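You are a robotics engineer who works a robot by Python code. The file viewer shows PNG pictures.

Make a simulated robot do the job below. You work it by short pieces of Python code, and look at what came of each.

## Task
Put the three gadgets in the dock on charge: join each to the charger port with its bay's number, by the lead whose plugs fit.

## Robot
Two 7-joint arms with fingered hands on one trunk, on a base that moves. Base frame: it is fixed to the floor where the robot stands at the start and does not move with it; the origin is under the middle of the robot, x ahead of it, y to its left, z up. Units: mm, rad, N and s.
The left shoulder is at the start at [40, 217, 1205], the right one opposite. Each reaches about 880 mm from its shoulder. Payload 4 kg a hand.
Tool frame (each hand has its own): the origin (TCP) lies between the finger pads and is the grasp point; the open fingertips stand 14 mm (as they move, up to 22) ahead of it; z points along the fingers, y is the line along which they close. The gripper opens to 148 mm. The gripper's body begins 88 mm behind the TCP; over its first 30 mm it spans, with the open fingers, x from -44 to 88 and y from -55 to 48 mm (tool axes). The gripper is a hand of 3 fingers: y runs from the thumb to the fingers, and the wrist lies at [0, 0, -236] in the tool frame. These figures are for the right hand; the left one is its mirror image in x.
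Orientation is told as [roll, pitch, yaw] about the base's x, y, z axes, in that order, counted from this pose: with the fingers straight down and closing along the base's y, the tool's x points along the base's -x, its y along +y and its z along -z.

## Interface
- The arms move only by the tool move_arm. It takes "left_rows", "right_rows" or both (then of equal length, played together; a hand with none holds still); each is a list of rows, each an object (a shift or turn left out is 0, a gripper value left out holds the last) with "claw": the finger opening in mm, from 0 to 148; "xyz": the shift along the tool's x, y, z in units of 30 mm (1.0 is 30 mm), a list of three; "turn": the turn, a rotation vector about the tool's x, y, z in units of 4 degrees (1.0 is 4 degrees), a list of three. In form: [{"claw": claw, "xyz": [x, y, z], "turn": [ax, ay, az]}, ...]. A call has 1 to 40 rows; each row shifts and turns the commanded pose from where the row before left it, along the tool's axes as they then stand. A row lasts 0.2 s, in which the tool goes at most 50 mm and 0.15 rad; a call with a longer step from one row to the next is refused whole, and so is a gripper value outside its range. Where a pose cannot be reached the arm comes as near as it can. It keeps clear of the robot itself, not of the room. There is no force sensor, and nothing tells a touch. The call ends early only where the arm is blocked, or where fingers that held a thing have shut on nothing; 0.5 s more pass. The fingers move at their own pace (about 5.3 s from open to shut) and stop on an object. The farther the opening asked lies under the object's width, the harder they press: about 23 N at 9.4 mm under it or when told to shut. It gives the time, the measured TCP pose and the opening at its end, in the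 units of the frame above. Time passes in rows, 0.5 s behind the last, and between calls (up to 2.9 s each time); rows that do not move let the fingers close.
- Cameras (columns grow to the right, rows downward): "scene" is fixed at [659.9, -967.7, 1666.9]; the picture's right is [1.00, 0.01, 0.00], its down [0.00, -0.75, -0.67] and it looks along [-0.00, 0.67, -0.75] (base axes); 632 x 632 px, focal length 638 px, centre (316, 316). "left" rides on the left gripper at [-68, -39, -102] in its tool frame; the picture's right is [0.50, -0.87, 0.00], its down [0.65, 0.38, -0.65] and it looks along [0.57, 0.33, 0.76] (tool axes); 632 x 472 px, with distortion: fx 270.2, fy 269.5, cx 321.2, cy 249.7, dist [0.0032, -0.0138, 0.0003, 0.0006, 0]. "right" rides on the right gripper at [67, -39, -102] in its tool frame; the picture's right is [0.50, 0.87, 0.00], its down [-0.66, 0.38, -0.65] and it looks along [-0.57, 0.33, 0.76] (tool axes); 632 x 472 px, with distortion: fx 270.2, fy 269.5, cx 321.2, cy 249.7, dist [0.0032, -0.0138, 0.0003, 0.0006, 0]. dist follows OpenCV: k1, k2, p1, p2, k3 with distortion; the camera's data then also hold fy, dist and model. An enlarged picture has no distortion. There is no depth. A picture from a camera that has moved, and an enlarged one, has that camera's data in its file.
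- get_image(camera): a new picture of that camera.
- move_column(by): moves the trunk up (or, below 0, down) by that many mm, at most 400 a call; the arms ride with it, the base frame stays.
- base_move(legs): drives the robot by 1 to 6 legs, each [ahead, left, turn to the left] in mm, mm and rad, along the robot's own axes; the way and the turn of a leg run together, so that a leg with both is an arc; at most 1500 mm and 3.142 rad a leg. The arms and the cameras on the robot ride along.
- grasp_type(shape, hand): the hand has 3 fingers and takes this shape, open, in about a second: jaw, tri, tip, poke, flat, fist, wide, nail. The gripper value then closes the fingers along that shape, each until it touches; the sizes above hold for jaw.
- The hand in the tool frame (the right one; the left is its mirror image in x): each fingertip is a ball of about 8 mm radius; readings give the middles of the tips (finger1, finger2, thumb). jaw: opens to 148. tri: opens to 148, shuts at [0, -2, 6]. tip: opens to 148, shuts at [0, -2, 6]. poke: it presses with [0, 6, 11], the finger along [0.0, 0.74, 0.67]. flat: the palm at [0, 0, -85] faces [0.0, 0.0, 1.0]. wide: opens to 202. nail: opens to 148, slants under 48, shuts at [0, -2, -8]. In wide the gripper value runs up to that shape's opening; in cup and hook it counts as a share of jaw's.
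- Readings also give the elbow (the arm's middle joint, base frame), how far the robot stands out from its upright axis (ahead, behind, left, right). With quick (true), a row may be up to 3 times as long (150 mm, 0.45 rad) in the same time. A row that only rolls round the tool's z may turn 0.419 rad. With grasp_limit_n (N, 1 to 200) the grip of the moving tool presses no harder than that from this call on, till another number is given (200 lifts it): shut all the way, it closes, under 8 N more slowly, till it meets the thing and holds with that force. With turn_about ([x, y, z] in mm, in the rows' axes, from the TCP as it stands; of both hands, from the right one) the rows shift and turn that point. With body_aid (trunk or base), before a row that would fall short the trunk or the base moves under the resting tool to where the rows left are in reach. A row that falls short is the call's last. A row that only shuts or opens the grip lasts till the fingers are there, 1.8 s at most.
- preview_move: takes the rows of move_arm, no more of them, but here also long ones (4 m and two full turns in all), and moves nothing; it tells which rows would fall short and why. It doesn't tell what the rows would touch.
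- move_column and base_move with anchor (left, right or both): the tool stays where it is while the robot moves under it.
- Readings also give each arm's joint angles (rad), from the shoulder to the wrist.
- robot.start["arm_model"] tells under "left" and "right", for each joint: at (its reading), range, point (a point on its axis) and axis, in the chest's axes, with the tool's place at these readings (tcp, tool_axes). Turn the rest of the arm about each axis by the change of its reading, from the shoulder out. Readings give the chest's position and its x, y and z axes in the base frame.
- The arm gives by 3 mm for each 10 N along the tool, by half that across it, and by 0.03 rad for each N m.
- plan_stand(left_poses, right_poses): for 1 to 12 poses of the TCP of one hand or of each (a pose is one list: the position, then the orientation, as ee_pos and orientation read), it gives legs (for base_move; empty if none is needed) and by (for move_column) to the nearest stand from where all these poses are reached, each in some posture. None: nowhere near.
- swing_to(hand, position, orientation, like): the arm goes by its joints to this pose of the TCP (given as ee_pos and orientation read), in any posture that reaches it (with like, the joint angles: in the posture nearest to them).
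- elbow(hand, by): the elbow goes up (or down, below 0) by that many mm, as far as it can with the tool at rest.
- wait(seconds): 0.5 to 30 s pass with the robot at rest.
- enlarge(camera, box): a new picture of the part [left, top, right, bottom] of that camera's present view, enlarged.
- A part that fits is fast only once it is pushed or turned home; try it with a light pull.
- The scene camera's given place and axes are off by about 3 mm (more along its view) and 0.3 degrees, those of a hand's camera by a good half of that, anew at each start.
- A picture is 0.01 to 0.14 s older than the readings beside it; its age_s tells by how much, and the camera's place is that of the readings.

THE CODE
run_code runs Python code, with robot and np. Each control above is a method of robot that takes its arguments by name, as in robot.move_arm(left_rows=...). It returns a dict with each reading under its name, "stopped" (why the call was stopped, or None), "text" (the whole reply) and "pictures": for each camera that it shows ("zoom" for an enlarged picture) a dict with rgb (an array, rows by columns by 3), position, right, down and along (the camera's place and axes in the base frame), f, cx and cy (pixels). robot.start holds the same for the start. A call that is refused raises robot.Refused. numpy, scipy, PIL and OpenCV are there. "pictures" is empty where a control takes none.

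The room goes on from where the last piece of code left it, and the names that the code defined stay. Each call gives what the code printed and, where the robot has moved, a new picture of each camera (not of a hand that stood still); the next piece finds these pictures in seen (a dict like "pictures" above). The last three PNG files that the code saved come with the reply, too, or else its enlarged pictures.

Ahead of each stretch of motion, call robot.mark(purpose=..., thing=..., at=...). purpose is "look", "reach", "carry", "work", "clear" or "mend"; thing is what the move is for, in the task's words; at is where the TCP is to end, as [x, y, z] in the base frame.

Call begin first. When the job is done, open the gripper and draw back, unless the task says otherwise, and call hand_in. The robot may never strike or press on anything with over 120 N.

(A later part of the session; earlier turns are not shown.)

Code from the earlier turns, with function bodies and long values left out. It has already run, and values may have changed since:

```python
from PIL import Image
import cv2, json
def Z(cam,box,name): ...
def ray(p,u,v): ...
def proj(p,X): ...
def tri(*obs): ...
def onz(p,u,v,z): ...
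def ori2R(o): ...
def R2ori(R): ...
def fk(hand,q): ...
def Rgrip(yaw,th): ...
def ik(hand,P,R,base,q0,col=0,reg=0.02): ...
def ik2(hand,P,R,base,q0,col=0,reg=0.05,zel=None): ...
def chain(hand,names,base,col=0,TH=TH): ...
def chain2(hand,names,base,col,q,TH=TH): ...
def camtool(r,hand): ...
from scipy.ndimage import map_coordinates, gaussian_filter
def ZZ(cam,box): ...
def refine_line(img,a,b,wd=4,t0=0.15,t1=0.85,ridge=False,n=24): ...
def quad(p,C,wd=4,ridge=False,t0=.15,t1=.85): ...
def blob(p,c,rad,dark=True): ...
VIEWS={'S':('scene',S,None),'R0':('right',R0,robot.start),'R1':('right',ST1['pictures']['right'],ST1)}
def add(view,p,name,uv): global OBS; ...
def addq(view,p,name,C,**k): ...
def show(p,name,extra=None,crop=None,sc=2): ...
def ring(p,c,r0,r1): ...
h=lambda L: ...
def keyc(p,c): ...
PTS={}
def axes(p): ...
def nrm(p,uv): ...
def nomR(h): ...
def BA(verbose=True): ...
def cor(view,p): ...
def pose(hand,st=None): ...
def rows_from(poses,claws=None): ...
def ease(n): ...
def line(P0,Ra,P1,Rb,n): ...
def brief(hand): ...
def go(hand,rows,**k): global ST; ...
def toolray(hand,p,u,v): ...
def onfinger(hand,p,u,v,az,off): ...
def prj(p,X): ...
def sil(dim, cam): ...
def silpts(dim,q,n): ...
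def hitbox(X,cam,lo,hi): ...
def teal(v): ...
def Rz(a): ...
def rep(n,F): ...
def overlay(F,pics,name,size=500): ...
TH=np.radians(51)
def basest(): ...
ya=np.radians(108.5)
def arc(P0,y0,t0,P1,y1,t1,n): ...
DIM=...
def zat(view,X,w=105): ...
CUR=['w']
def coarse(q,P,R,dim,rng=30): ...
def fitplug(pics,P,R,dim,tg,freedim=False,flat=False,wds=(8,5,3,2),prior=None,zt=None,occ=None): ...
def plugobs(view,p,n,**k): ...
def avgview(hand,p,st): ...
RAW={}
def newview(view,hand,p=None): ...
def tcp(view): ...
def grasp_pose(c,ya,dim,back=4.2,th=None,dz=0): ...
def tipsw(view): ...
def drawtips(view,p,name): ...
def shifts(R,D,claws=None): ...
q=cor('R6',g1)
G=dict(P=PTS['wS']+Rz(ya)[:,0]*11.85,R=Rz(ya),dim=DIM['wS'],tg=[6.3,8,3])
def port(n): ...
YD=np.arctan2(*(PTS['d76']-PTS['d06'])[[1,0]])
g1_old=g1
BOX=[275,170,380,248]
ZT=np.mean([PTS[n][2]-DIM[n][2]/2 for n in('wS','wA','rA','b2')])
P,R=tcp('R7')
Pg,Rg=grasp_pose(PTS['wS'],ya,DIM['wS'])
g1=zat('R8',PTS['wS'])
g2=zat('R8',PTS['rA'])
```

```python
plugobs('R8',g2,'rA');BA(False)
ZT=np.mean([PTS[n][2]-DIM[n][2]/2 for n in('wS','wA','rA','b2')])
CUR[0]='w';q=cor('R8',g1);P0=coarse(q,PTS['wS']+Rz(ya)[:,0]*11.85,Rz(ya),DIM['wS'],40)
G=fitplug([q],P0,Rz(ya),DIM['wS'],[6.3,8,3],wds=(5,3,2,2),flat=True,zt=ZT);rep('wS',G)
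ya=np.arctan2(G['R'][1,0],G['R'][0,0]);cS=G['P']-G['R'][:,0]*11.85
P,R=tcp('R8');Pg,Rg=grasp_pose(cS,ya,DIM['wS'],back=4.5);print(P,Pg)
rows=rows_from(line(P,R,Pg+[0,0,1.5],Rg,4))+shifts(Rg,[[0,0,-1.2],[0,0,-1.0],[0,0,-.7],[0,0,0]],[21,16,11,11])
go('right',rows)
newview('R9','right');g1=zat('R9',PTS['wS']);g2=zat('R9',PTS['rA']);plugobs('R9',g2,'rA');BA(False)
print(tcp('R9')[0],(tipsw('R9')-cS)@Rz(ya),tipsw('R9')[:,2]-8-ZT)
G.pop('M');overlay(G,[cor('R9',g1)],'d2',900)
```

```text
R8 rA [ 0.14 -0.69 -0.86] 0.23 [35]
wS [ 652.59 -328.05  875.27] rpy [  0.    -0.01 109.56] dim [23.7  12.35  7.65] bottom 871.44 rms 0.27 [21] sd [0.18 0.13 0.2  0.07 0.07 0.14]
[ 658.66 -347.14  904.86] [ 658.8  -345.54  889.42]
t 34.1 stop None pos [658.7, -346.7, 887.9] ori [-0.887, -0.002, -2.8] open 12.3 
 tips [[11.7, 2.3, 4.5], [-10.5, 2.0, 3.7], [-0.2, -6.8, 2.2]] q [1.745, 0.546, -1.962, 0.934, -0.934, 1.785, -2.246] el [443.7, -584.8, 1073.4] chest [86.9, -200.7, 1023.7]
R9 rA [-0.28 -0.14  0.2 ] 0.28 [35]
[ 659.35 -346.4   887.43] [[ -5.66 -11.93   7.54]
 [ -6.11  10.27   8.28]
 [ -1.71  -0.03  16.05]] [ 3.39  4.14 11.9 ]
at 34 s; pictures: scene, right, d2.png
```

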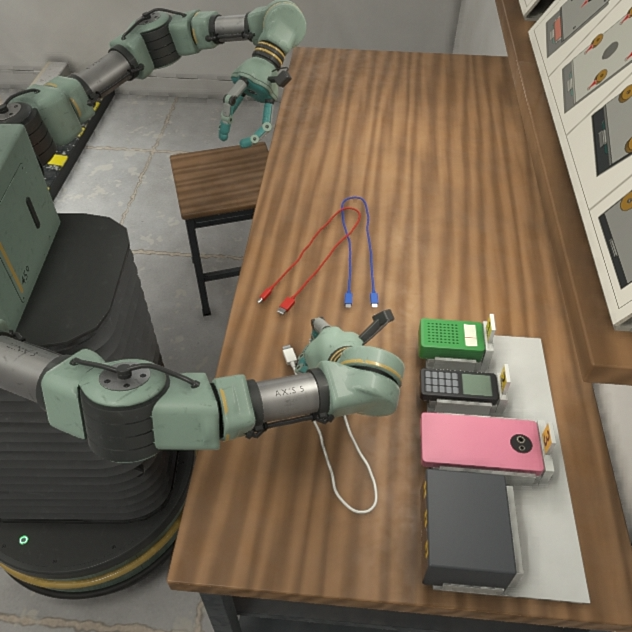

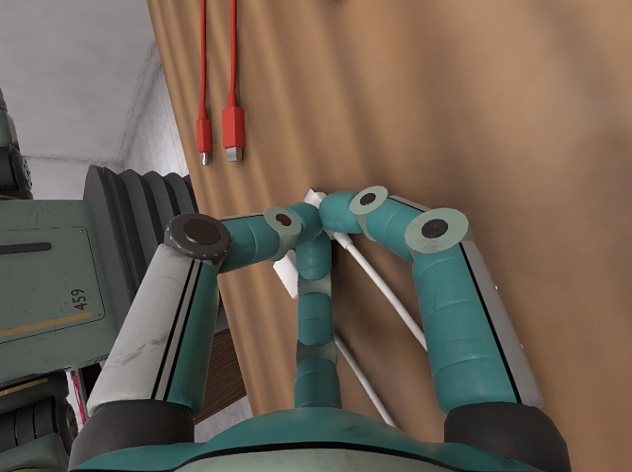

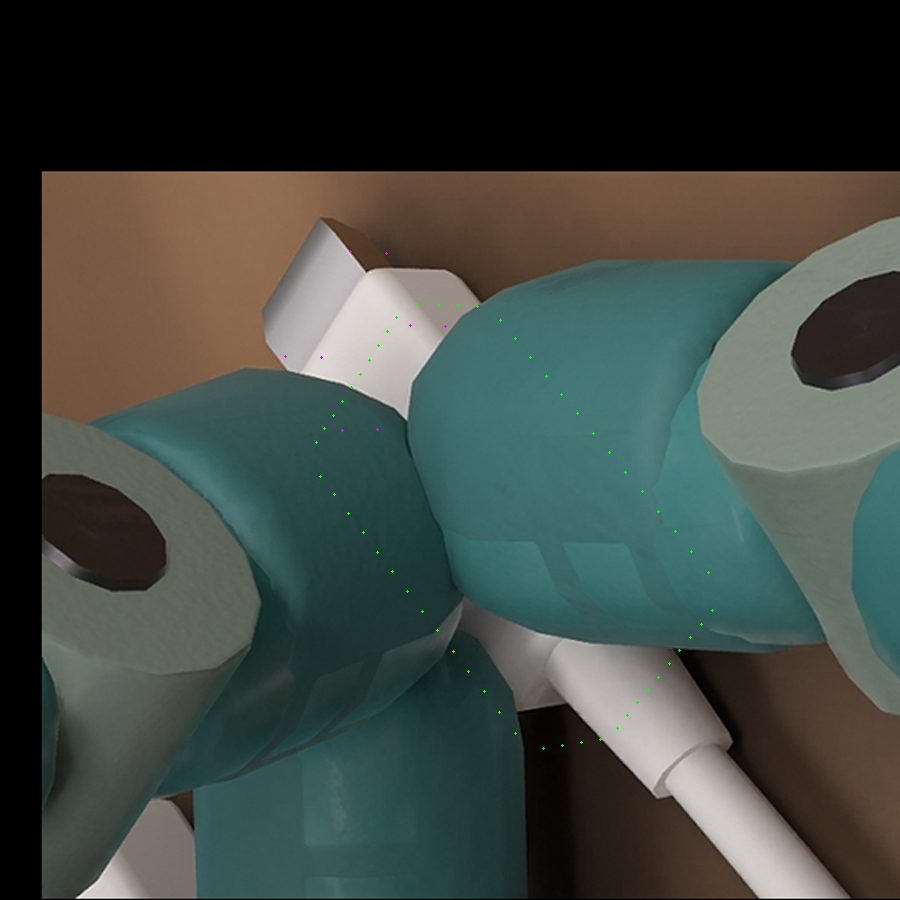

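```python
def caps(p,hand,guess):
    out=[]
    for c in guess:
        g=p['rgb'].astype(float)[...,1];u,v=int(c[0]),int(c[1])
        n,lab,st,cen=cv2.connectedComponentsWithStats((g<85).astype(np.uint8),connectivity=4)
        out.append(cen[lab[v,u]] if st[lab[v,u],4]<1500 else np.array(c,float))
    return out
for v,gs in [('R1',[(520,146),(540,216),(116,147),(97,218)]),('R5',[(391,194),(456,227),(259,206),(176,226)]),('R6',[(372,199),(435,229),(296,226),(222,237)]),('R7',[(368,209),(433,235),(288,221),(209,233)]),('R9',[(368,199),(435,228),(283,219),(200,231)])]:
    p=RAW[v];c=caps(p,'right',gs)
    print(v,VIEWS[v][2]['right_fingertips'],VIEWS[v][2]['right_opening'])
    print('   f1',onfinger('right',p,*c[0],np.radians(30),9),onfinger('right',p,*c[1],np.radians(30),9.5),'th',onfinger('right',p,*c[2],np.radians(-90),9),onfinger('right',p,*gs[3],np.radians(-90),10.5))
show(ZZ('right',[160,160,490,406]),'d1')
```

```text
R1 [[71.5, 41.0, 6.6], [-70.9, 40.7, 6.3], [-0.3, -82.5, 5.9]] 147.9
   f1 [ 77.65 -15.52] [ 66.34 -47.54] th [ 78.65 -17.43] [ 66.52 -49.76]
R5 [[17.2, 9.6, 5.3], [-16.9, 10.0, 5.6], [-0.2, -20.0, 6.0]] 23.7
   f1 [35.95 -9.05] [ 49.19 -40.16] th [ 31.94 -14.63] [ 51.46 -42.59]
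R6 [[12.1, 5.1, 4.7], [-12.1, 4.8, 5.0], [-0.8, -3.2, 3.2]] 6.4
   f1 [28.83 -6.47] [ 44.39 -38.23] th [ 17.23 -15.63] [ 39.59 -39.86]
R7 [[7.1, 4.7, 3.0], [-7.6, 4.6, 3.2], [-0.2, -5.9, 3.3]] 9.9
   f1 [ 26.72 -10.86] [ 43.27 -39.45] th [ 20.85 -15.45] [ 43.25 -40.33]
R9 [[11.7, 2.3, 4.5], [-10.5, 2.0, 3.7], [-0.2, -6.8, 2.2]] 12.3
   f1 [26.89 -4.5 ] [ 44.12 -37.29] th [ 21.39 -16.36] [ 45.59 -40.94]
at 34 s; pictures: d1.png
```

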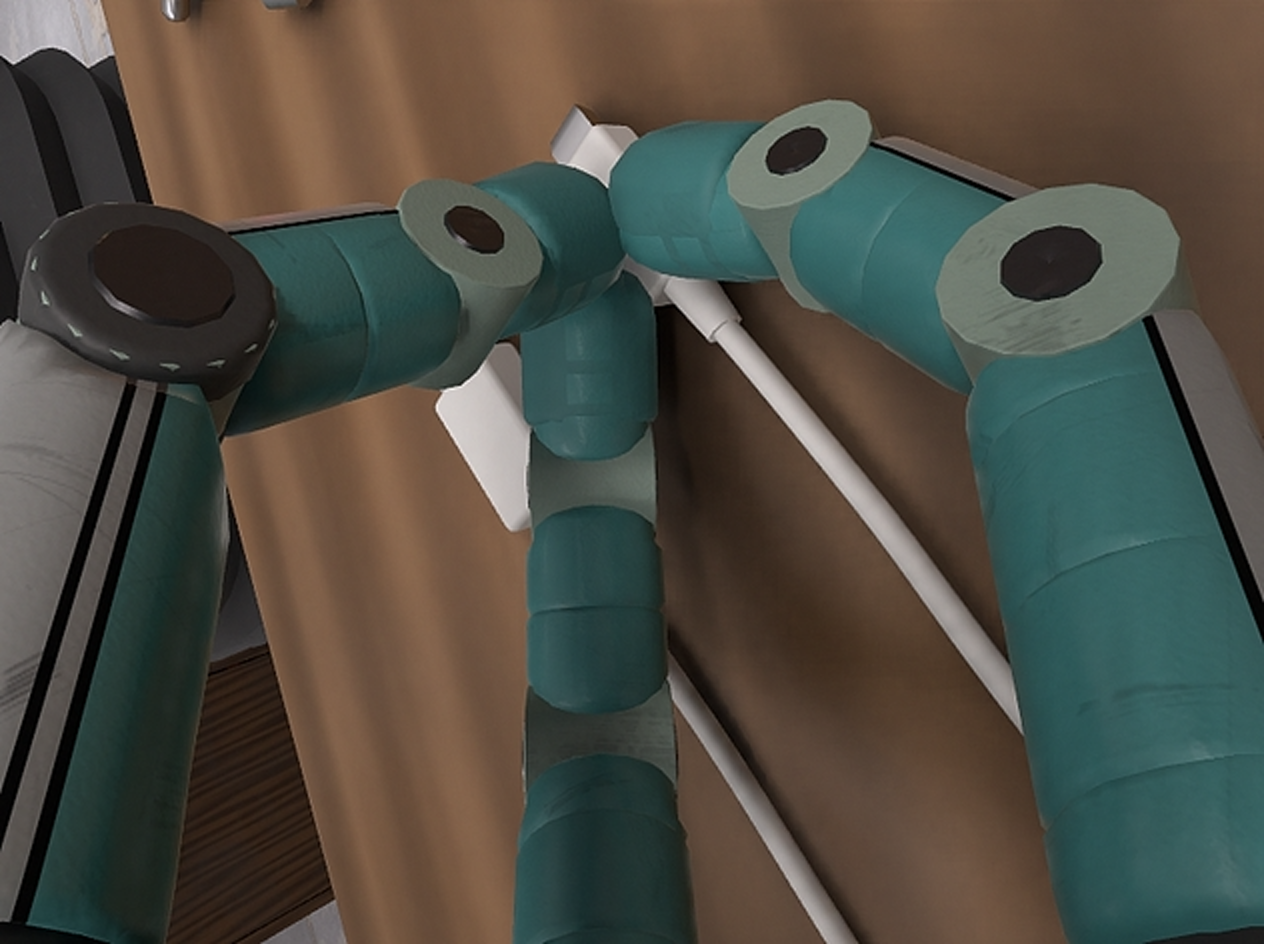

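```python
def occf(view,rad=9.7):
    tp=tipsw(view);hd=VIEWS[view][0];P,R=tcp(view);sx=1 if hd=='right' else -1
    sp=[]
    for X,az in zip(tp,np.radians([30,150,-90])):
        d=R@np.array([sx*np.cos(az)*(.78 if az>0 else .6),np.sin(az)*(.78 if az>0 else .6),-.62 if az>0 else -.8])
        sp+=[X+d*s for s in np.arange(0.5,26,3)]
    sp=np.array(sp)
    def occ(X,C):
        d=(X-C)/np.linalg.norm(X-C);t=(sp-C)@d;dist=np.linalg.norm(sp-C-t[:,None]*d,axis=1)
        return bool(((dist<rad)&(t-np.sqrt(np.maximum(0,rad**2-dist**2))<np.linalg.norm(X-C))).any())
    return occ
for i,(v,p) in enumerate([('R6',g1_old),('R9',g1)]):
    q=cor(v,p);CUR[0]='w';P0=coarse(q,cS+Rz(ya)@[13,0,1.5],Rz(ya),DIM['wS'],45)
    G=fitplug([q],P0,Rz(ya),DIM['wS'],[6.3,8,3],wds=(5,3,2,2),occ=occf(v),prior=lambda P,R:R[2,:2]*20);rep(v,G)
    print((tipsw(v)-G['P'])@G['R']);overlay(G,[q],'d%d'%(i+1),900)
```

```text
R6 [ 651.   -328.61  876.98] rpy [ -0.09  -0.08 109.51] dim [23.7  12.35  7.65] bottom 873.14 rms 0.05 [4] sd [28.41 17.48 37.24  0.94  0.98  2.75]
[[-20.68 -12.85   5.  ]
 [-19.93  11.34   5.27]
 [-16.43  -0.08  12.5 ]]
R9 [ 652.19 -325.41  876.57] rpy [ -0.09  -0.08 108.15] dim [23.7  12.35  7.65] bottom 872.73 rms 0.05 [3] sd [28.41 20.32 37.36  0.94  0.98 48.8 ]
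[[-19.84 -11.93   6.24]
 [-20.83  10.25   7.02]
 [-16.16   0.05  14.77]]
at 34 s; pictures: d1.png, d2.png
```

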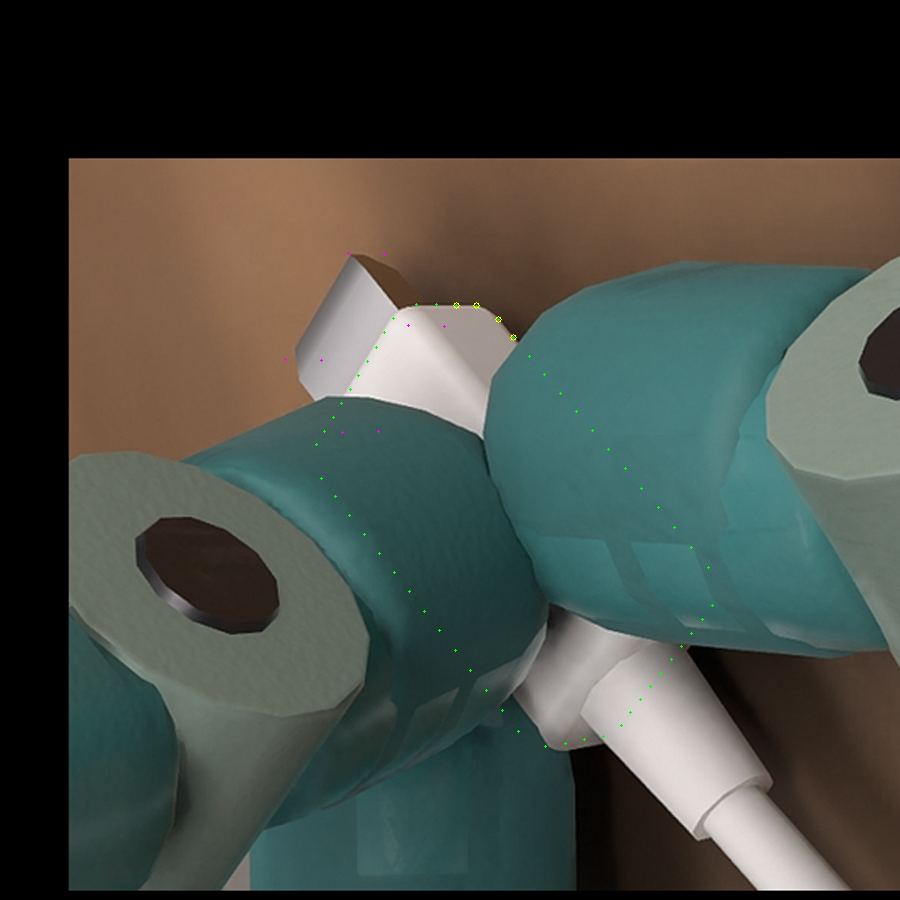

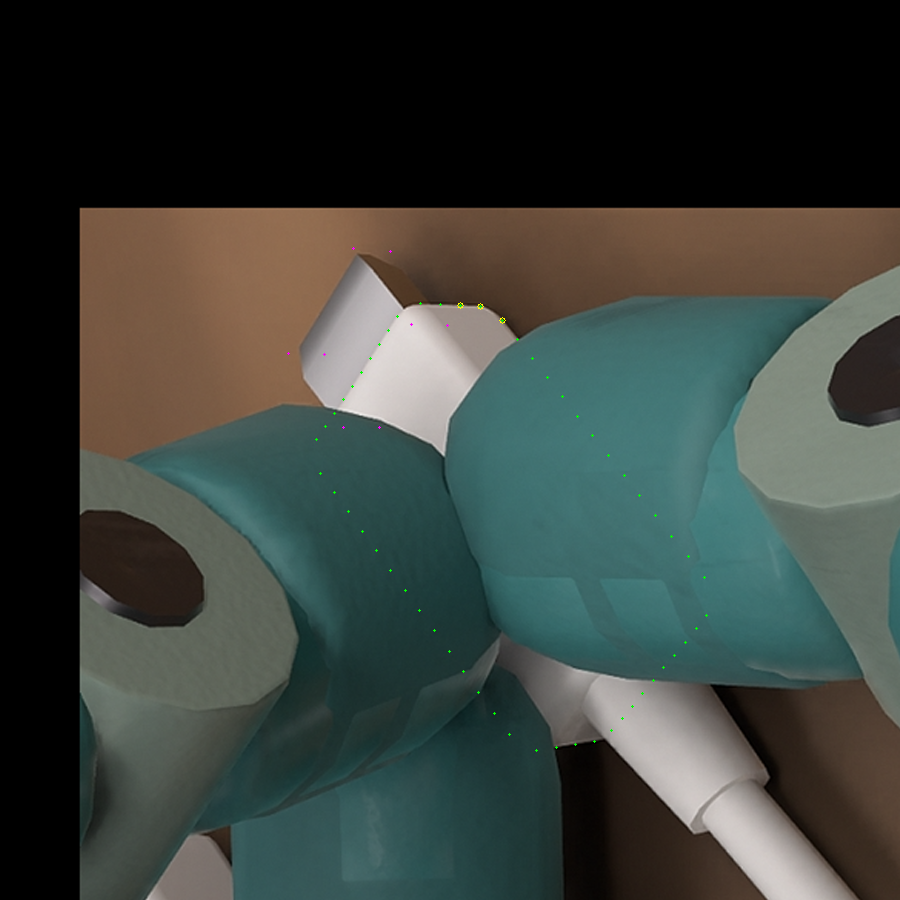

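```python
ga=ZZ('right',BOX)
ST=robot.wait(seconds=2);brief('right')
gb=ZZ('right',BOX)
Image.fromarray(np.hstack([ga['rgb'],gb['rgb'],np.clip(128+2*(gb['rgb'].astype(int)-ga['rgb']),0,255).astype(np.uint8)])).save('d1.png')
```

```text
t 36.1 stop None pos [657.7, -346.7, 888.3] ori [-0.889, 0.002, -2.8] open 10.4 
 tips [[12.7, 7.0, 6.4], [-13.2, 7.2, 5.7], [0.2, -13.1, 6.1]] q [1.747, 0.545, -1.962, 0.934, -0.934, 1.787, -2.248] el [444.6, -580.1, 1071.4] chest [86.5, -200.4, 1023.8]
at 36 s; pictures: scene, d1.png
```

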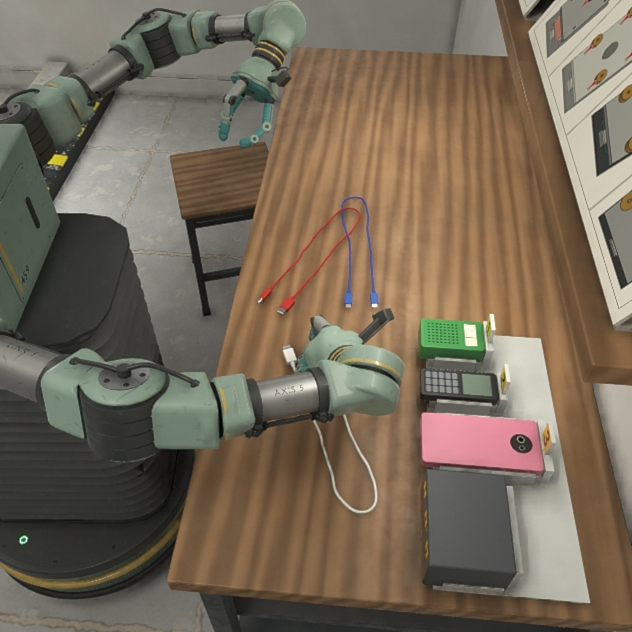

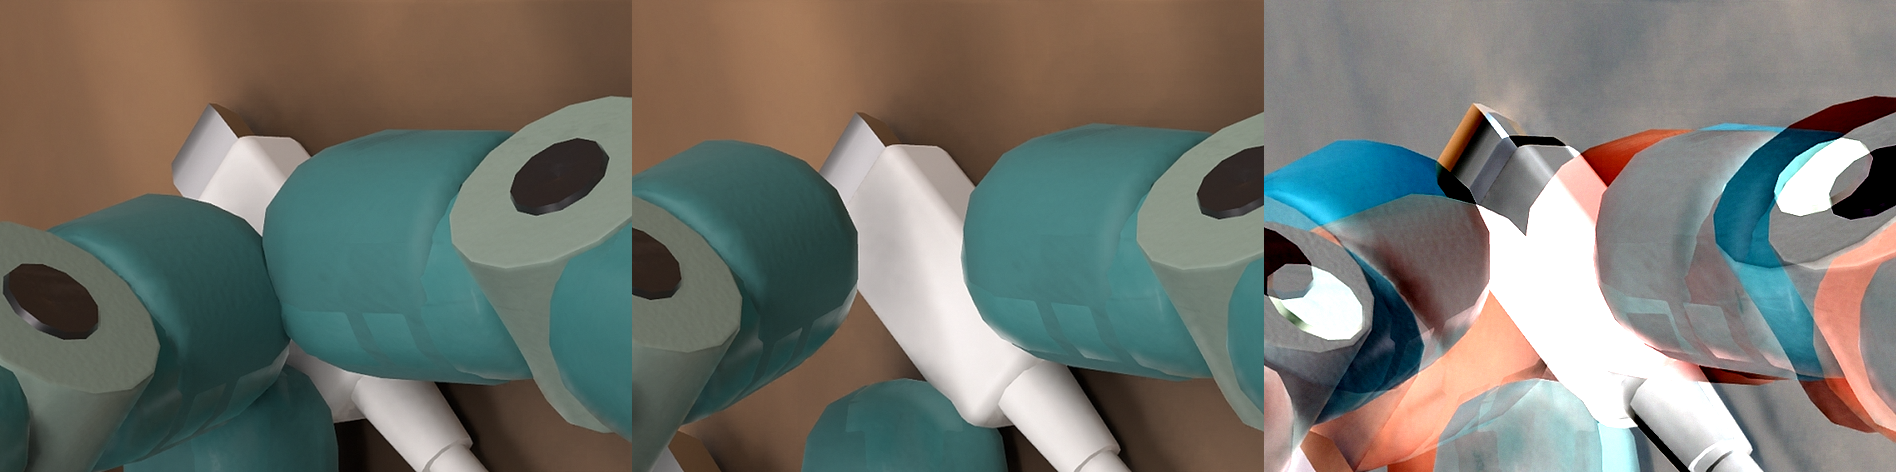

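```python
for i in range(2):
    ST=robot.wait(seconds=0.7);brief('right')
newview('R10','right');gc=ZZ('right',BOX);plugobs('R10',zat('R10',PTS['rA']),'rA');BA(False)
q=cor('R10',gc);CUR[0]='w';P0=coarse(q,cS+Rz(ya)@[13,0,0],Rz(ya),DIM['wS'],45)
G=fitplug([q],P0,Rz(ya),DIM['wS'],[6.3,8,3],wds=(5,3,2,2),occ=occf('R10'),prior=lambda P,R:R[2,:2]*10);rep('R10',G)
print((tipsw('R10')-G['P'])@G['R'],tipsw('R10')[:,2]-ZT);overlay(G,[q],'d1',800)
```

```text
t 36.8 stop None pos [657.7, -346.7, 888.1] ori [-0.889, 0.002, -2.8] open 10.9 
 tips [[11.7, 7.5, 6.4], [-11.8, 7.4, 5.7], [0.2, -13.1, 6.1]] q [1.747, 0.545, -1.962, 0.934, -0.934, 1.787, -2.248] el [444.6, -580.1, 1071.4] chest [86.5, -200.4, 1023.7]
t 37.5 stop None pos [657.7, -346.6, 887.8] ori [-0.889, 0.002, -2.8] open 11.5 
 tips [[11.7, 7.5, 6.4], [-11.8, 7.4, 5.7], [0.2, -13.1, 6.1]] q [1.747, 0.546, -1.962, 0.934, -0.934, 1.785, -2.246] el [448.2, -580.4, 1071.1] chest [86.6, -200.4, 1023.8]
R10 rA [-0.64 -0.71  0.03] 0.32 [35]
R10 [ 651.57 -326.02  876.29] rpy [ -0.14  -0.12 109.87] dim [23.7  12.35  7.65] bottom 872.44 rms 0.01 [8] sd [1.96 1.44 2.72 1.61 1.87 1.46]
[[-20.39 -11.5    1.71]
 [-20.73  12.     2.25]
 [ -7.55  -0.09  17.89]] [ 6.57  7.05 22.74]
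at 38 s; pictures: scene, d1.png
```

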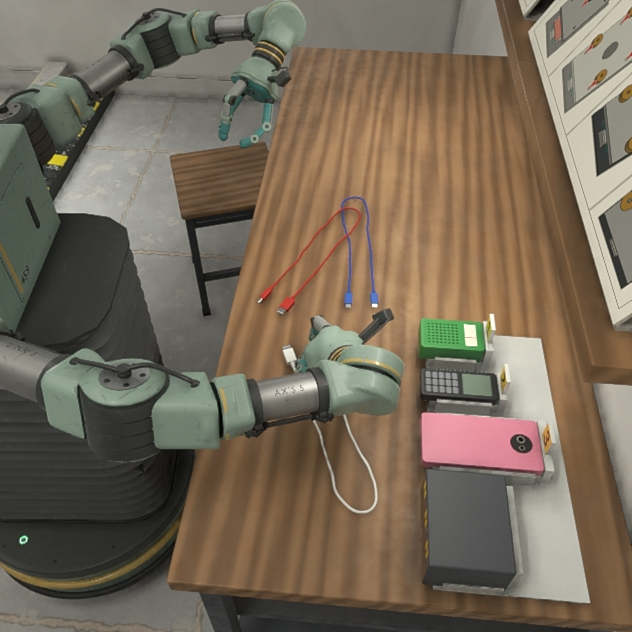

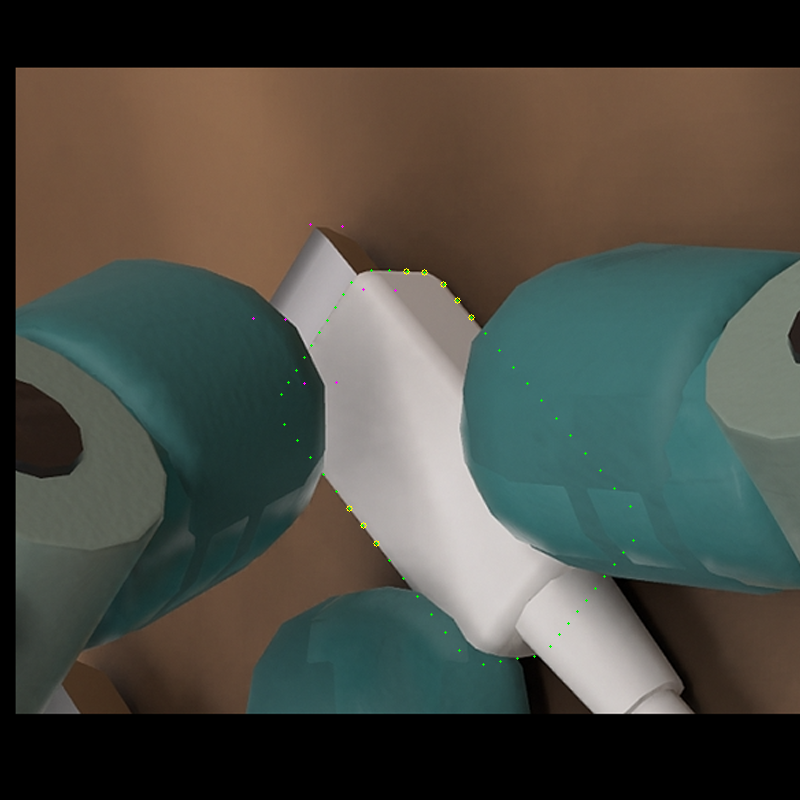

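```python
Image.fromarray(np.hstack([gb['rgb'],gc['rgb'],np.clip(128+3*(gc['rgb'].astype(int)-gb['rgb']),0,255).astype(np.uint8)])).save('d1.png')
drawtips('R10',ZZ('right',[290,195,380,262]),'d2')
print(ST['text'])
```

```text
clock: 37.5
left_ee_pos: [493.3, 100.3, 982.2]
left_orientation: [-0.959, 0.003, -0.526]
left_opening: 36.5
left_shape: jaw
left_fingertips: [[-23.1, 13.1, 5.9], [22.5, 12.6, 5.6], [0.2, -26.9, 6.3]]
left_joint angles: [1.731, 1.075, -1.503, 1.389, -1.435, 2.372, -2.396]
left_elbow: [318.6, 323.0, 1060.8]
right_ee_pos: [657.7, -346.6, 887.8]
right_orientation: [-0.889, 0.002, -2.8]
right_opening: 11.5
right_shape: jaw
right_fingertips: [[11.7, 7.5, 6.4], [-11.8, 7.4, 5.7], [0.2, -13.1, 6.1]]
right_joint angles: [1.747, 0.546, -1.962, 0.934, -0.934, 1.785, -2.246]
right_elbow: [448.2, -580.4, 1071.1]
trunk travel left (down, up): [-195.0, 310.0]
robot x, y, heading: [81.5, -202.3, 0.002]
stands out: [698.0, 276.0, 589.0, 454.0]
chest position: [86.6, -200.4, 1023.8]
chest axes: [[1.0, 0.0003, -0.0045], [-0.0003, 1.0, -0.0009], [0.0045, 0.0009, 1.0]]
at 38 s; pictures: d1.png, d2.png
```

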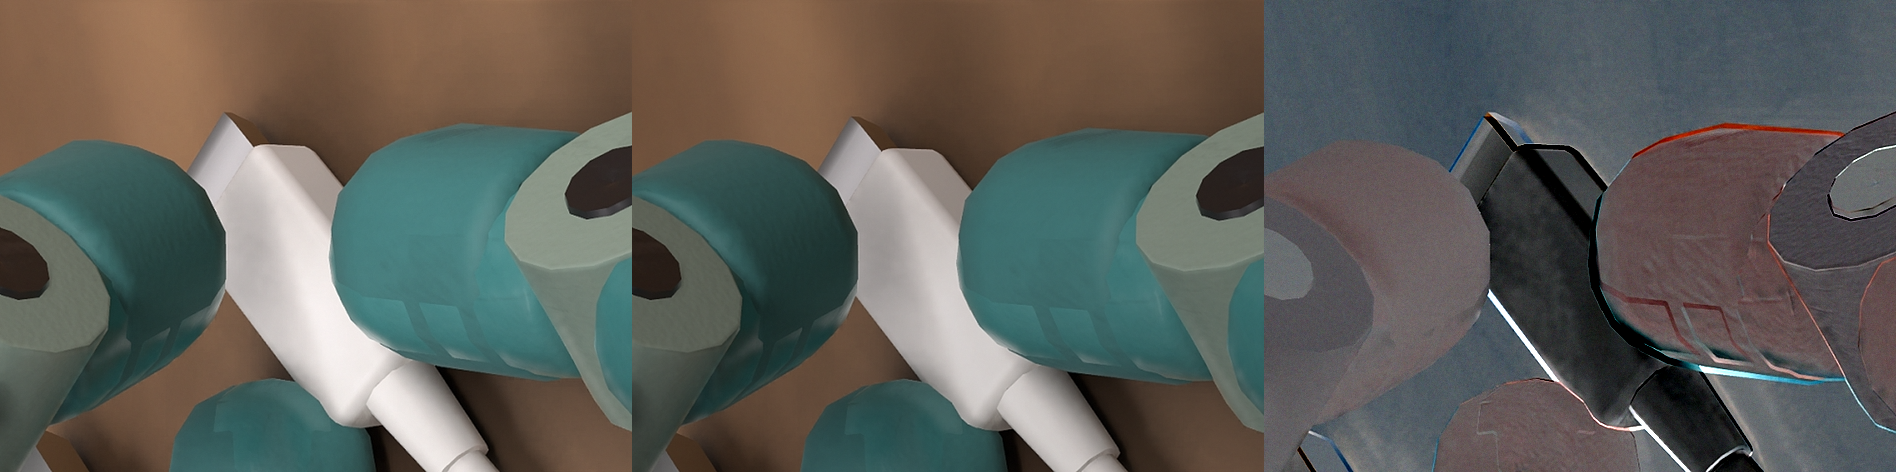

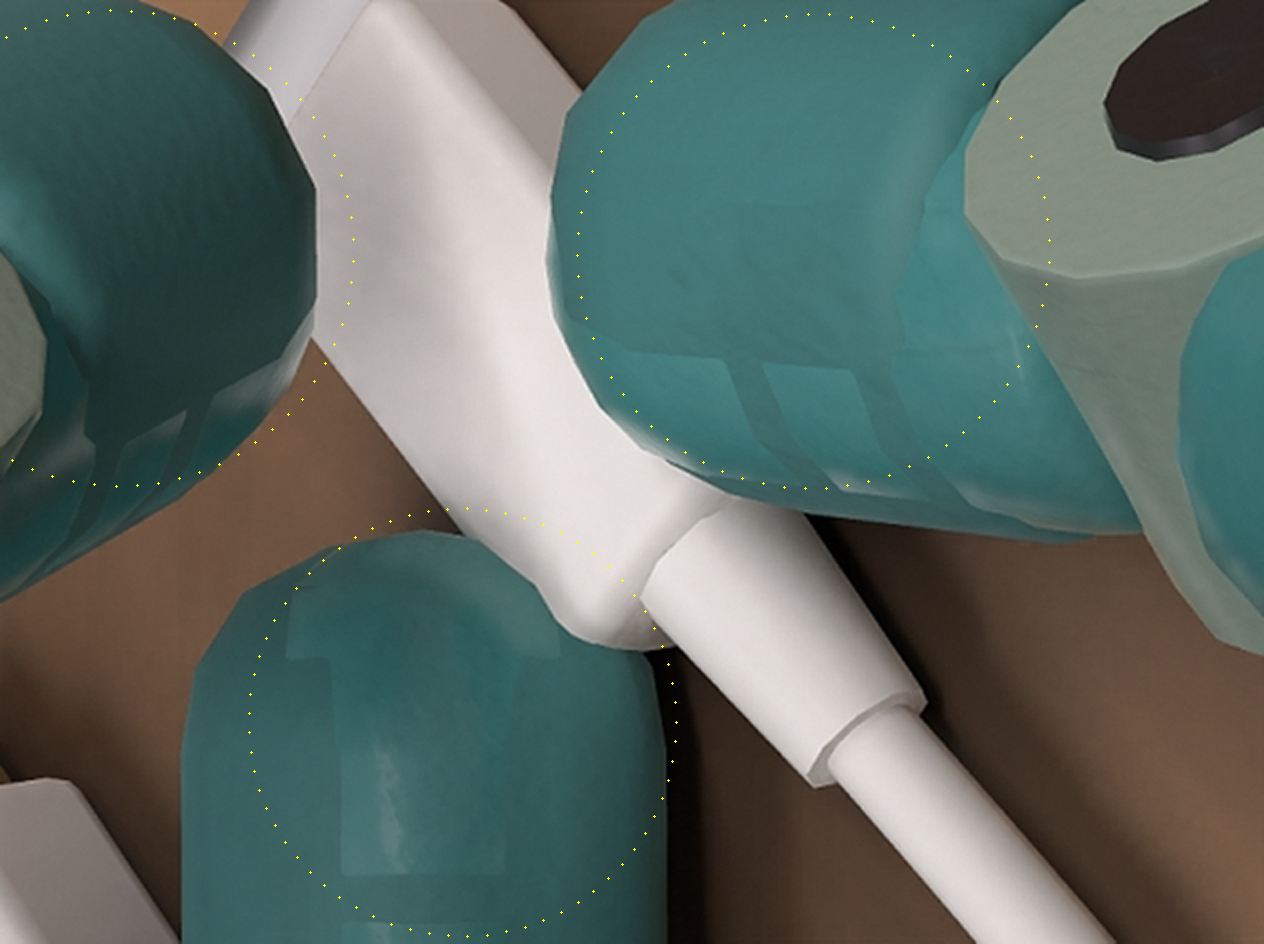

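```python
go('right',shifts(Rg,[[0,0,0],[0,0,0],[0,0,0]],[5,5,5]),grasp_limit_n=7)
ga=ZZ('right',BOX)
ST=robot.wait(seconds=1.5);brief('right')
gb=ZZ('right',BOX)
Image.fromarray(np.hstack([gc['rgb'],ga['rgb'],gb['rgb']])).save('d1.png')
```

```text
t 38.7 stop None pos [658.9, -346.3, 886.9] ori [-0.887, 0.0, -2.801] open 9.3 
 tips [[11.7, 3.2, 4.8], [-11.0, 3.7, 5.1], [0.7, -5.8, 3.0]] q [1.745, 0.546, -1.962, 0.935, -0.934, 1.784, -2.246] el [443.0, -584.5, 1072.5] chest [86.9, -200.6, 1023.7]
t 40.2 stop None pos [658.9, -346.2, 886.9] ori [-0.887, 0.0, -2.801] open 9.3 
 tips [[11.7, 3.2, 4.8], [-11.0, 3.7, 5.1], [0.7, -5.8, 3.0]] q [1.745, 0.546, -1.962, 0.935, -0.934, 1.784, -2.246] el [443.0, -584.5, 1072.5] chest [86.9, -200.6, 1023.7]
at 40 s; pictures: scene, d1.png
```

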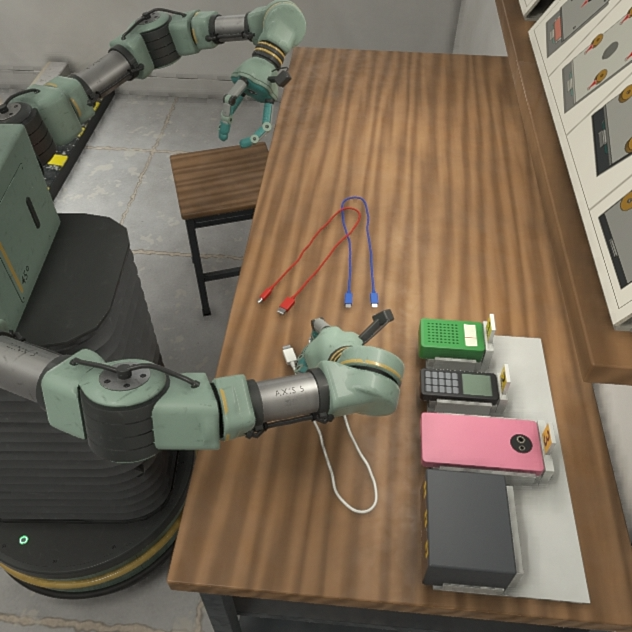

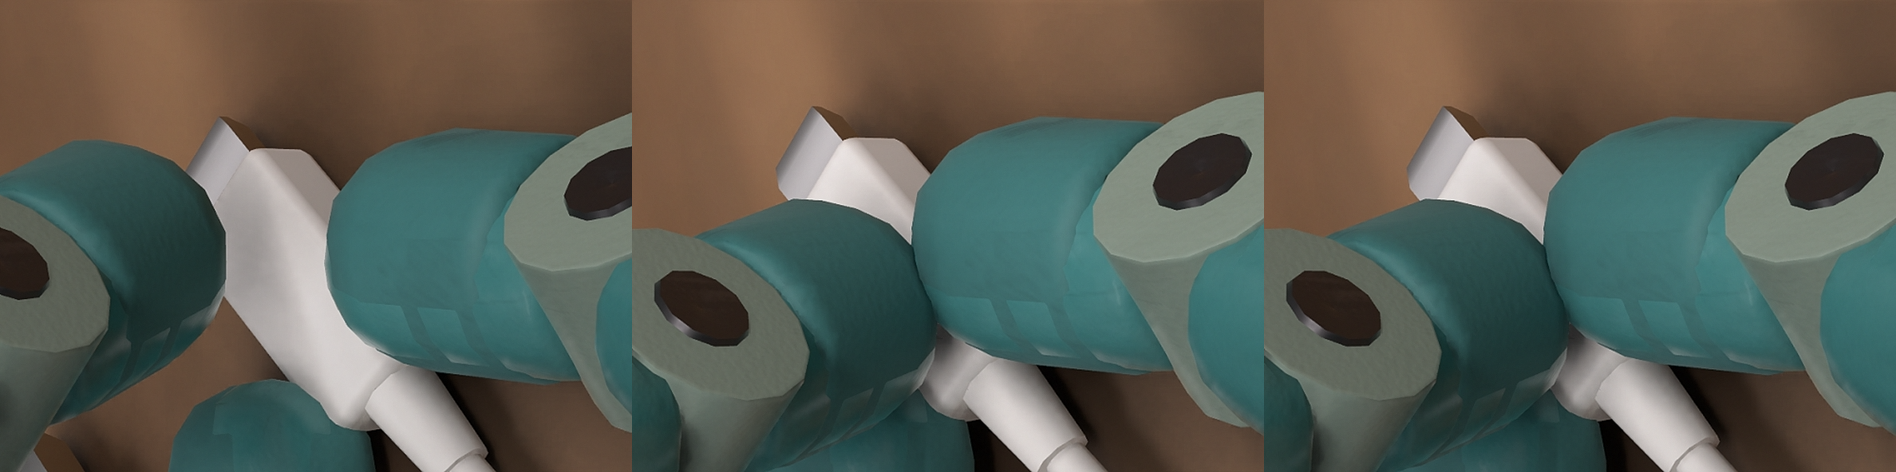

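```python
P,R=tcp('R10')
robot.mark(purpose='carry',thing='white lead, small plug',at=(port('ra')+Rz(YD)@[-35,0,10]).tolist())
go('right',rows_from(line(P,R,P+[6,0,32],Rgrip(ya-0.2,TH),5)))
gd=ZZ('right',BOX)
Image.fromarray(np.hstack([gb['rgb'],gd['rgb']])).save('d1.png')
```

```text
t 41.7 stop None pos [662.3, -345.6, 918.7] ori [-0.888, 0.001, -2.997] open 9.3 
 tips [[11.7, 3.2, 4.8], [-11.0, 3.7, 5.1], [0.7, -5.8, 3.0]] q [1.815, 0.658, -1.922, 1.143, -0.869, 1.52, -1.908] el [418.7, -619.9, 1090.8] chest [86.7, -200.7, 1023.7]
at 42 s; pictures: scene, right, d1.png
```

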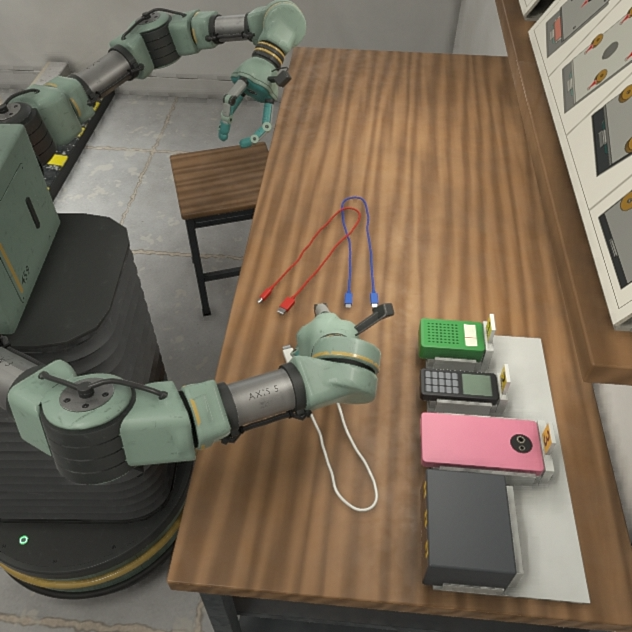

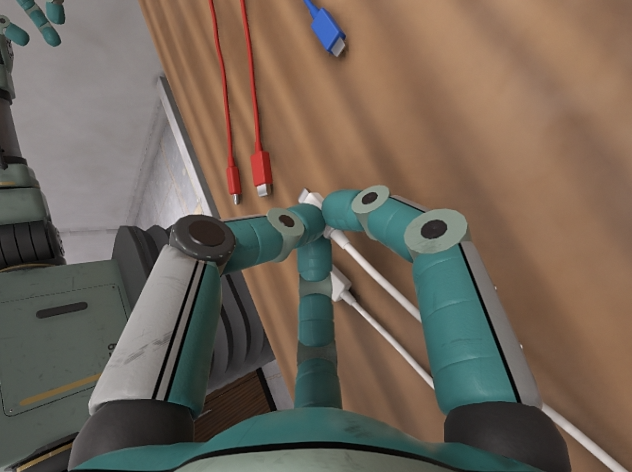

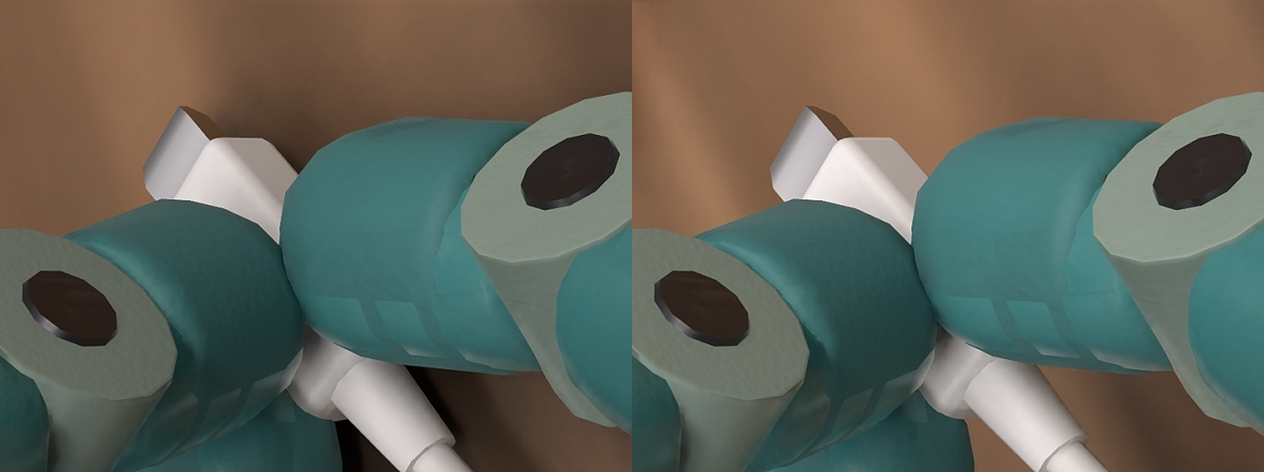

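```python
P,R=pose('right')
Pt=port('ra')+Rz(YD)@[-43.5,0,8.3]
rows=rows_from(line(P,R,Pt,Rgrip(YD,TH),18))
pv=robot.preview_move(right_rows=rows)['text'];print(pv)
if pv.startswith('every'):
    go('right',rows)
    newview('R11','right');h1=ZZ('right',BOX);s1=zat('S',port('ra')+[-15,0,0],60)
```

```text
every row is in reach
right fingertips at the last pose, as now bent (base frame): [[776.0, -352.0, 912.0], [778.0, -328.0, 912.0], [781.0, -340.0, 920.0]]
t 46.5 stop None pos [773.8, -338.4, 918.1] ori [-0.893, -0.002, 1.493] open 9.3 
 tips [[11.7, 3.2, 4.8], [-11.0, 3.7, 5.1], [0.7, -5.8, 3.0]] q [1.986, 0.44, -2.073, 1.698, -2.541, 1.244, 1.271] el [442.9, -549.8, 1153.0] chest [86.7, -200.3, 1024.1]
at 47 s; pictures: scene, right, 108_zoom.png, 109_zoom.png
```

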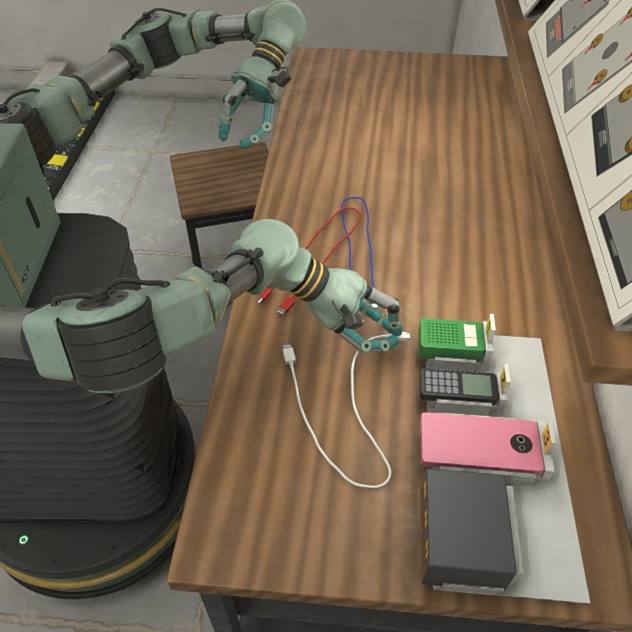

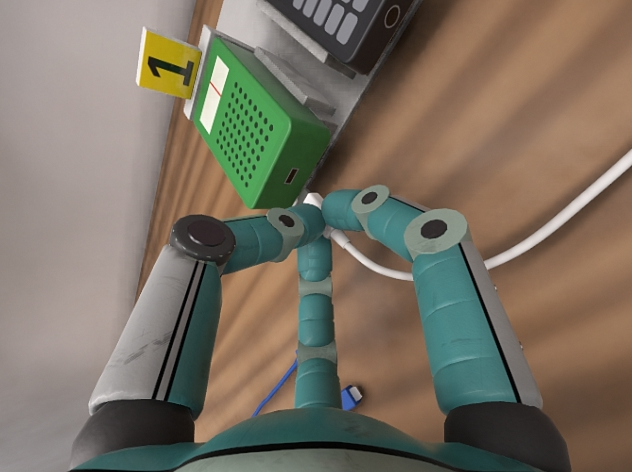

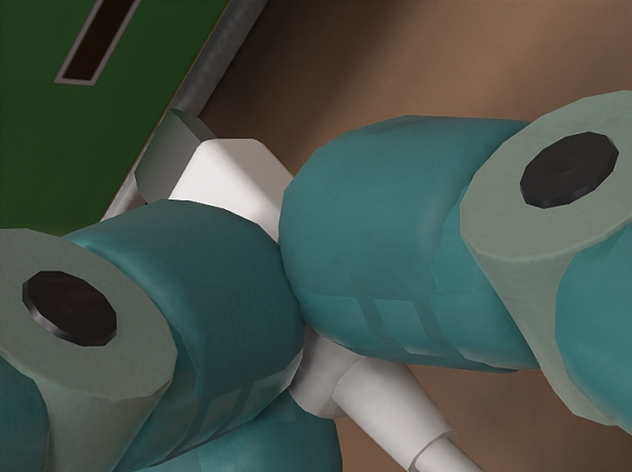

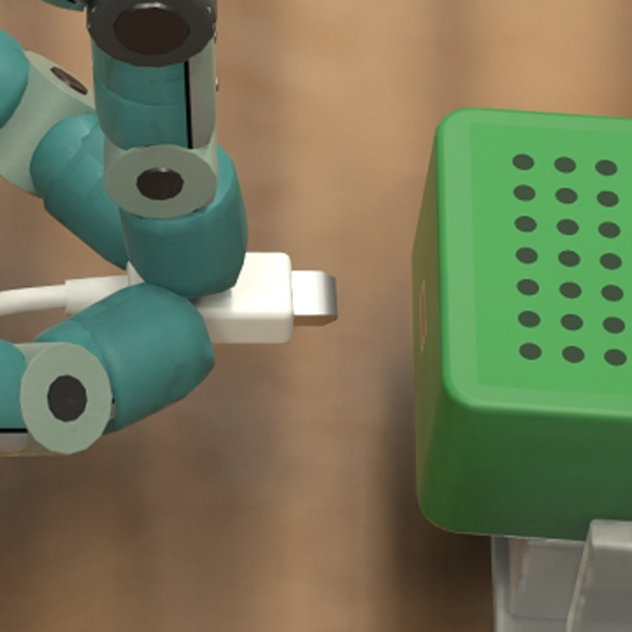

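```python
def coarse_poly(p,C,ridge,rng=22):
    img=gaussian_filter(p['rgb'].astype(float),(1,1,0));n=len(C)
    U=np.concatenate([C[i]+(C[(i+1)%n]-C[i])*np.linspace(.1,.9,10 if n==4 else 2)[:,None] for i in range(n)])
    N=np.concatenate([np.tile((lambda d:np.array([-d[1],d[0]])/np.linalg.norm(d))(C[(i+1)%n]-C[i]),(10 if n==4 else 2,1)) for i in range(n)])
    D=np.stack(np.meshgrid(np.arange(-rng,rng+1),np.arange(-rng,rng+1)),-1).reshape(-1,2)
    def at(k):
        I=np.round(U[None]+D[:,None]+k*N[None]).astype(int);return img[np.clip(I[...,1],0,img.shape[0]-1),np.clip(I[...,0],0,img.shape[1]-1)]
    g=np.linalg.norm(at(1.5)-at(-1.5),axis=2)
    if ridge: g=np.maximum(0,at(0)[...,1]-np.minimum(at(5),at(-5))[...,1])
    return D[np.argmax(np.sqrt(g).sum(1))]
def inview(view,X,m=8):
    u=prj(cor(view,VIEWS[view][1]),X);return bool(((u>m)&(u<[632-m,472-m])).all())
def dockpt(n):
    return PTS[n]
def autofeat(view,quads=(),dots=(),keys=(),rings=(),name='f'):
    tiles=[];off=np.zeros(2)
    for n in list(quads)+list(rings)+list(dots)+list(keys):
        X=np.array([PTS[n+str(i)] for i in range(4)]) if n in quads else PTS[n][None]
        if not inview(view,X): print(n,'out');continue
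        p=zat(view,X.mean(0),105 if n not in('RL','SC') else 140);q=cor(view,p);C=prj(q,X);sc=q['f']/((X[0]-q['position'])@q['along'])
        if n in quads:
            rd=n in('ra','pk','c1','c2','c3');d=coarse_poly(p,C,rd);off=d/p['f'];Q=addq(view,p,n,C+d,wd=4,ridge=rd)
        elif n in rings:
            a=np.linspace(0,2*np.pi,16,endpoint=False);C16=prj(q,X[0]+np.stack([0*a,np.cos(a),np.sin(a)],1)@Rz(YD).T*2.9);d=coarse_poly(p,C16,True)
            img=gaussian_filter(p['rgb'].astype(float).mean(2),1.2);Pp=[]
            for u in C16:
                pts=C[0]+d+(u-C[0])*np.linspace(.7,1.3,80)[:,None];Pp.append(pts[np.argmax(map_coordinates(img,[pts[:,1],pts[:,0]],order=3,prefilter=False))])
            Q=np.array([cv2.fitEllipse(np.array(Pp,np.float32))[0]]);add(view,p,n,Q[0]);off=(Q[0]-C[0])/p['f']
        elif n in dots:
            g=gaussian_filter(p['rgb'].astype(float)[...,1],.8);c=C[0]+off*p['f'];u,v=c.astype(int);w=g[max(v-25,0):v+25,max(u-25,0):u+25]
            k,lab,st,cen=cv2.connectedComponentsWithStats((g<(w.min()+np.median(w))/2).astype(np.uint8))
            Q=cen[1:][[np.argmin(np.linalg.norm(cen[1:]-c,axis=1))]];add(view,p,n,Q[0])
        else:
            Q=keyc(p,C[0]+off*p['f'])[None];add(view,p,n,Q[0])
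        c=Q.mean(0);rad=max(40,np.abs(Q-c).max()*1.2);s=120/rad;A=np.array([[s,0,120-s*c[0]],[0,s,120-s*c[1]]]);im=cv2.warpAffine(p['rgb'],A,(240,240),flags=cv2.INTER_CUBIC)
        for u in Q: cv2.circle(im,tuple(np.round(A[:,:2]@u+A[:,2]).astype(int).tolist()),2,(0,255,255),-1)
        tiles.append(im)
    if name: Image.fromarray(np.hstack(tiles)).save(name+'.png')
def quad(p,C,wd=4,ridge=False,t0=.15,t1=.85):
    sg=1.5 if ridge else .8
    img=gaussian_filter(p['rgb'].astype(float),(sg,sg,0));C=np.array(C,float)
    for w in (wd,wd-1):
        L=[refine_line(img,C[i],C[(i+1)%4],w,t0,t1,ridge) for i in range(4)]
        C=np.array([(lambda x:x[:2]/x[2])(np.cross(L[i-1],L[i])) for i in range(4)])
    return C
PTS['RL3']=PTS['RL0']+PTS['RL2']-PTS['RL1']
autofeat('R11',quads=['RL','ra'],dots=['d00','d06','d76','d70'],rings=['ph'])
BA()
def both(view,hp,sp,n,P0,R0,tg,name='d1',**k):
    CUR[0]=n[0];qh,qs=cor(view,hp),cor('S',sp)
    a=coarse(qh,P0,R0,DIM[n],k.pop('rng',35));b=coarse(qs,P0,R0,DIM[n],20)
    P0,e=tri((qh,*proj(qh,a)),(qs,*proj(qs,b)));print('tri',P0,e)
    G=fitplug([qh,qs],P0,R0,DIM[n],tg,wds=(5,4,3,2,2),occ=occf(view,7.5),**k);rep(n,G);overlay(G,[qh,qs],name,750);return G
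P,R=tcp('R11')
G=both('R11',h1,s1,'wS',P+Rz(YD)@[22.2,1.5,-8.3],Rz(YD+.07),[6.3,7.6,2.8])
print((G['P']+G['R'][:,0]*6.3-port('ra'))@Rz(YD))
```

```text
rms 0.1940631558241469 worst [('S', 'ph', np.float64(0.7)), ('R1', 'pk0', np.float64(0.7)), ('R0', 'ph', np.float64(0.6)), ('R1', 'ra2', np.float64(0.5)), ('S', 'wA', np.float64(0.4)), ('R0', 'RL1', np.float64(0.4))]
mounts [[-0.16  0.27 -0.17 -0.17  0.16 -0.08]
 [ 0.    0.    0.    0.    0.    0.  ]]
S [-1.27  3.38 -3.47 -3.45  0.99 -5.59]
R0 [ 0.15  0.04 -0.28  0.56  0.79  0.13]
R1 [-0.4   0.41  0.01  0.12 -0.65  0.99]
R2 [-0.16  0.3  -0.11 -0.36 -0.05 -0.17]
R3 [-0.42  0.24  0.26 -1.19  0.13 -0.09]
R4 [-0.51  0.68 -0.61 -0.42  0.31 -0.86]
R5 [ 0.27  0.41 -0.34 -0.19  0.39 -0.11]
R6 [ 0.14  0.6   0.07 -0.65  0.58 -0.04]
R7 [-0.24  0.54 -0.06 -0.58  0.1  -0.19]
R8 [-0.82  0.08 -0.42  0.17 -0.67 -0.35]
R9 [-0.03  0.18 -0.17 -0.07  0.3   0.02]
R10 [-0.05 -0.34 -0.41  0.6   0.2   0.19]
R11 [ 0.11  0.11 -0.05 -0.05  0.55 -0.44]
tri [ 795.91 -339.76  909.11] [0.08, 0.08]
wS [ 796.57 -339.36  908.57] rpy [-1.1  -2.25 -1.96] dim [23.7  12.35  7.65] bottom 904.28 rms 0.25 [6, 15] sd [0.13 0.23 0.33 0.79 1.18 0.8 ]
[-13.01   1.51   0.56]
at 47 s; pictures: f.png, d1.png
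```

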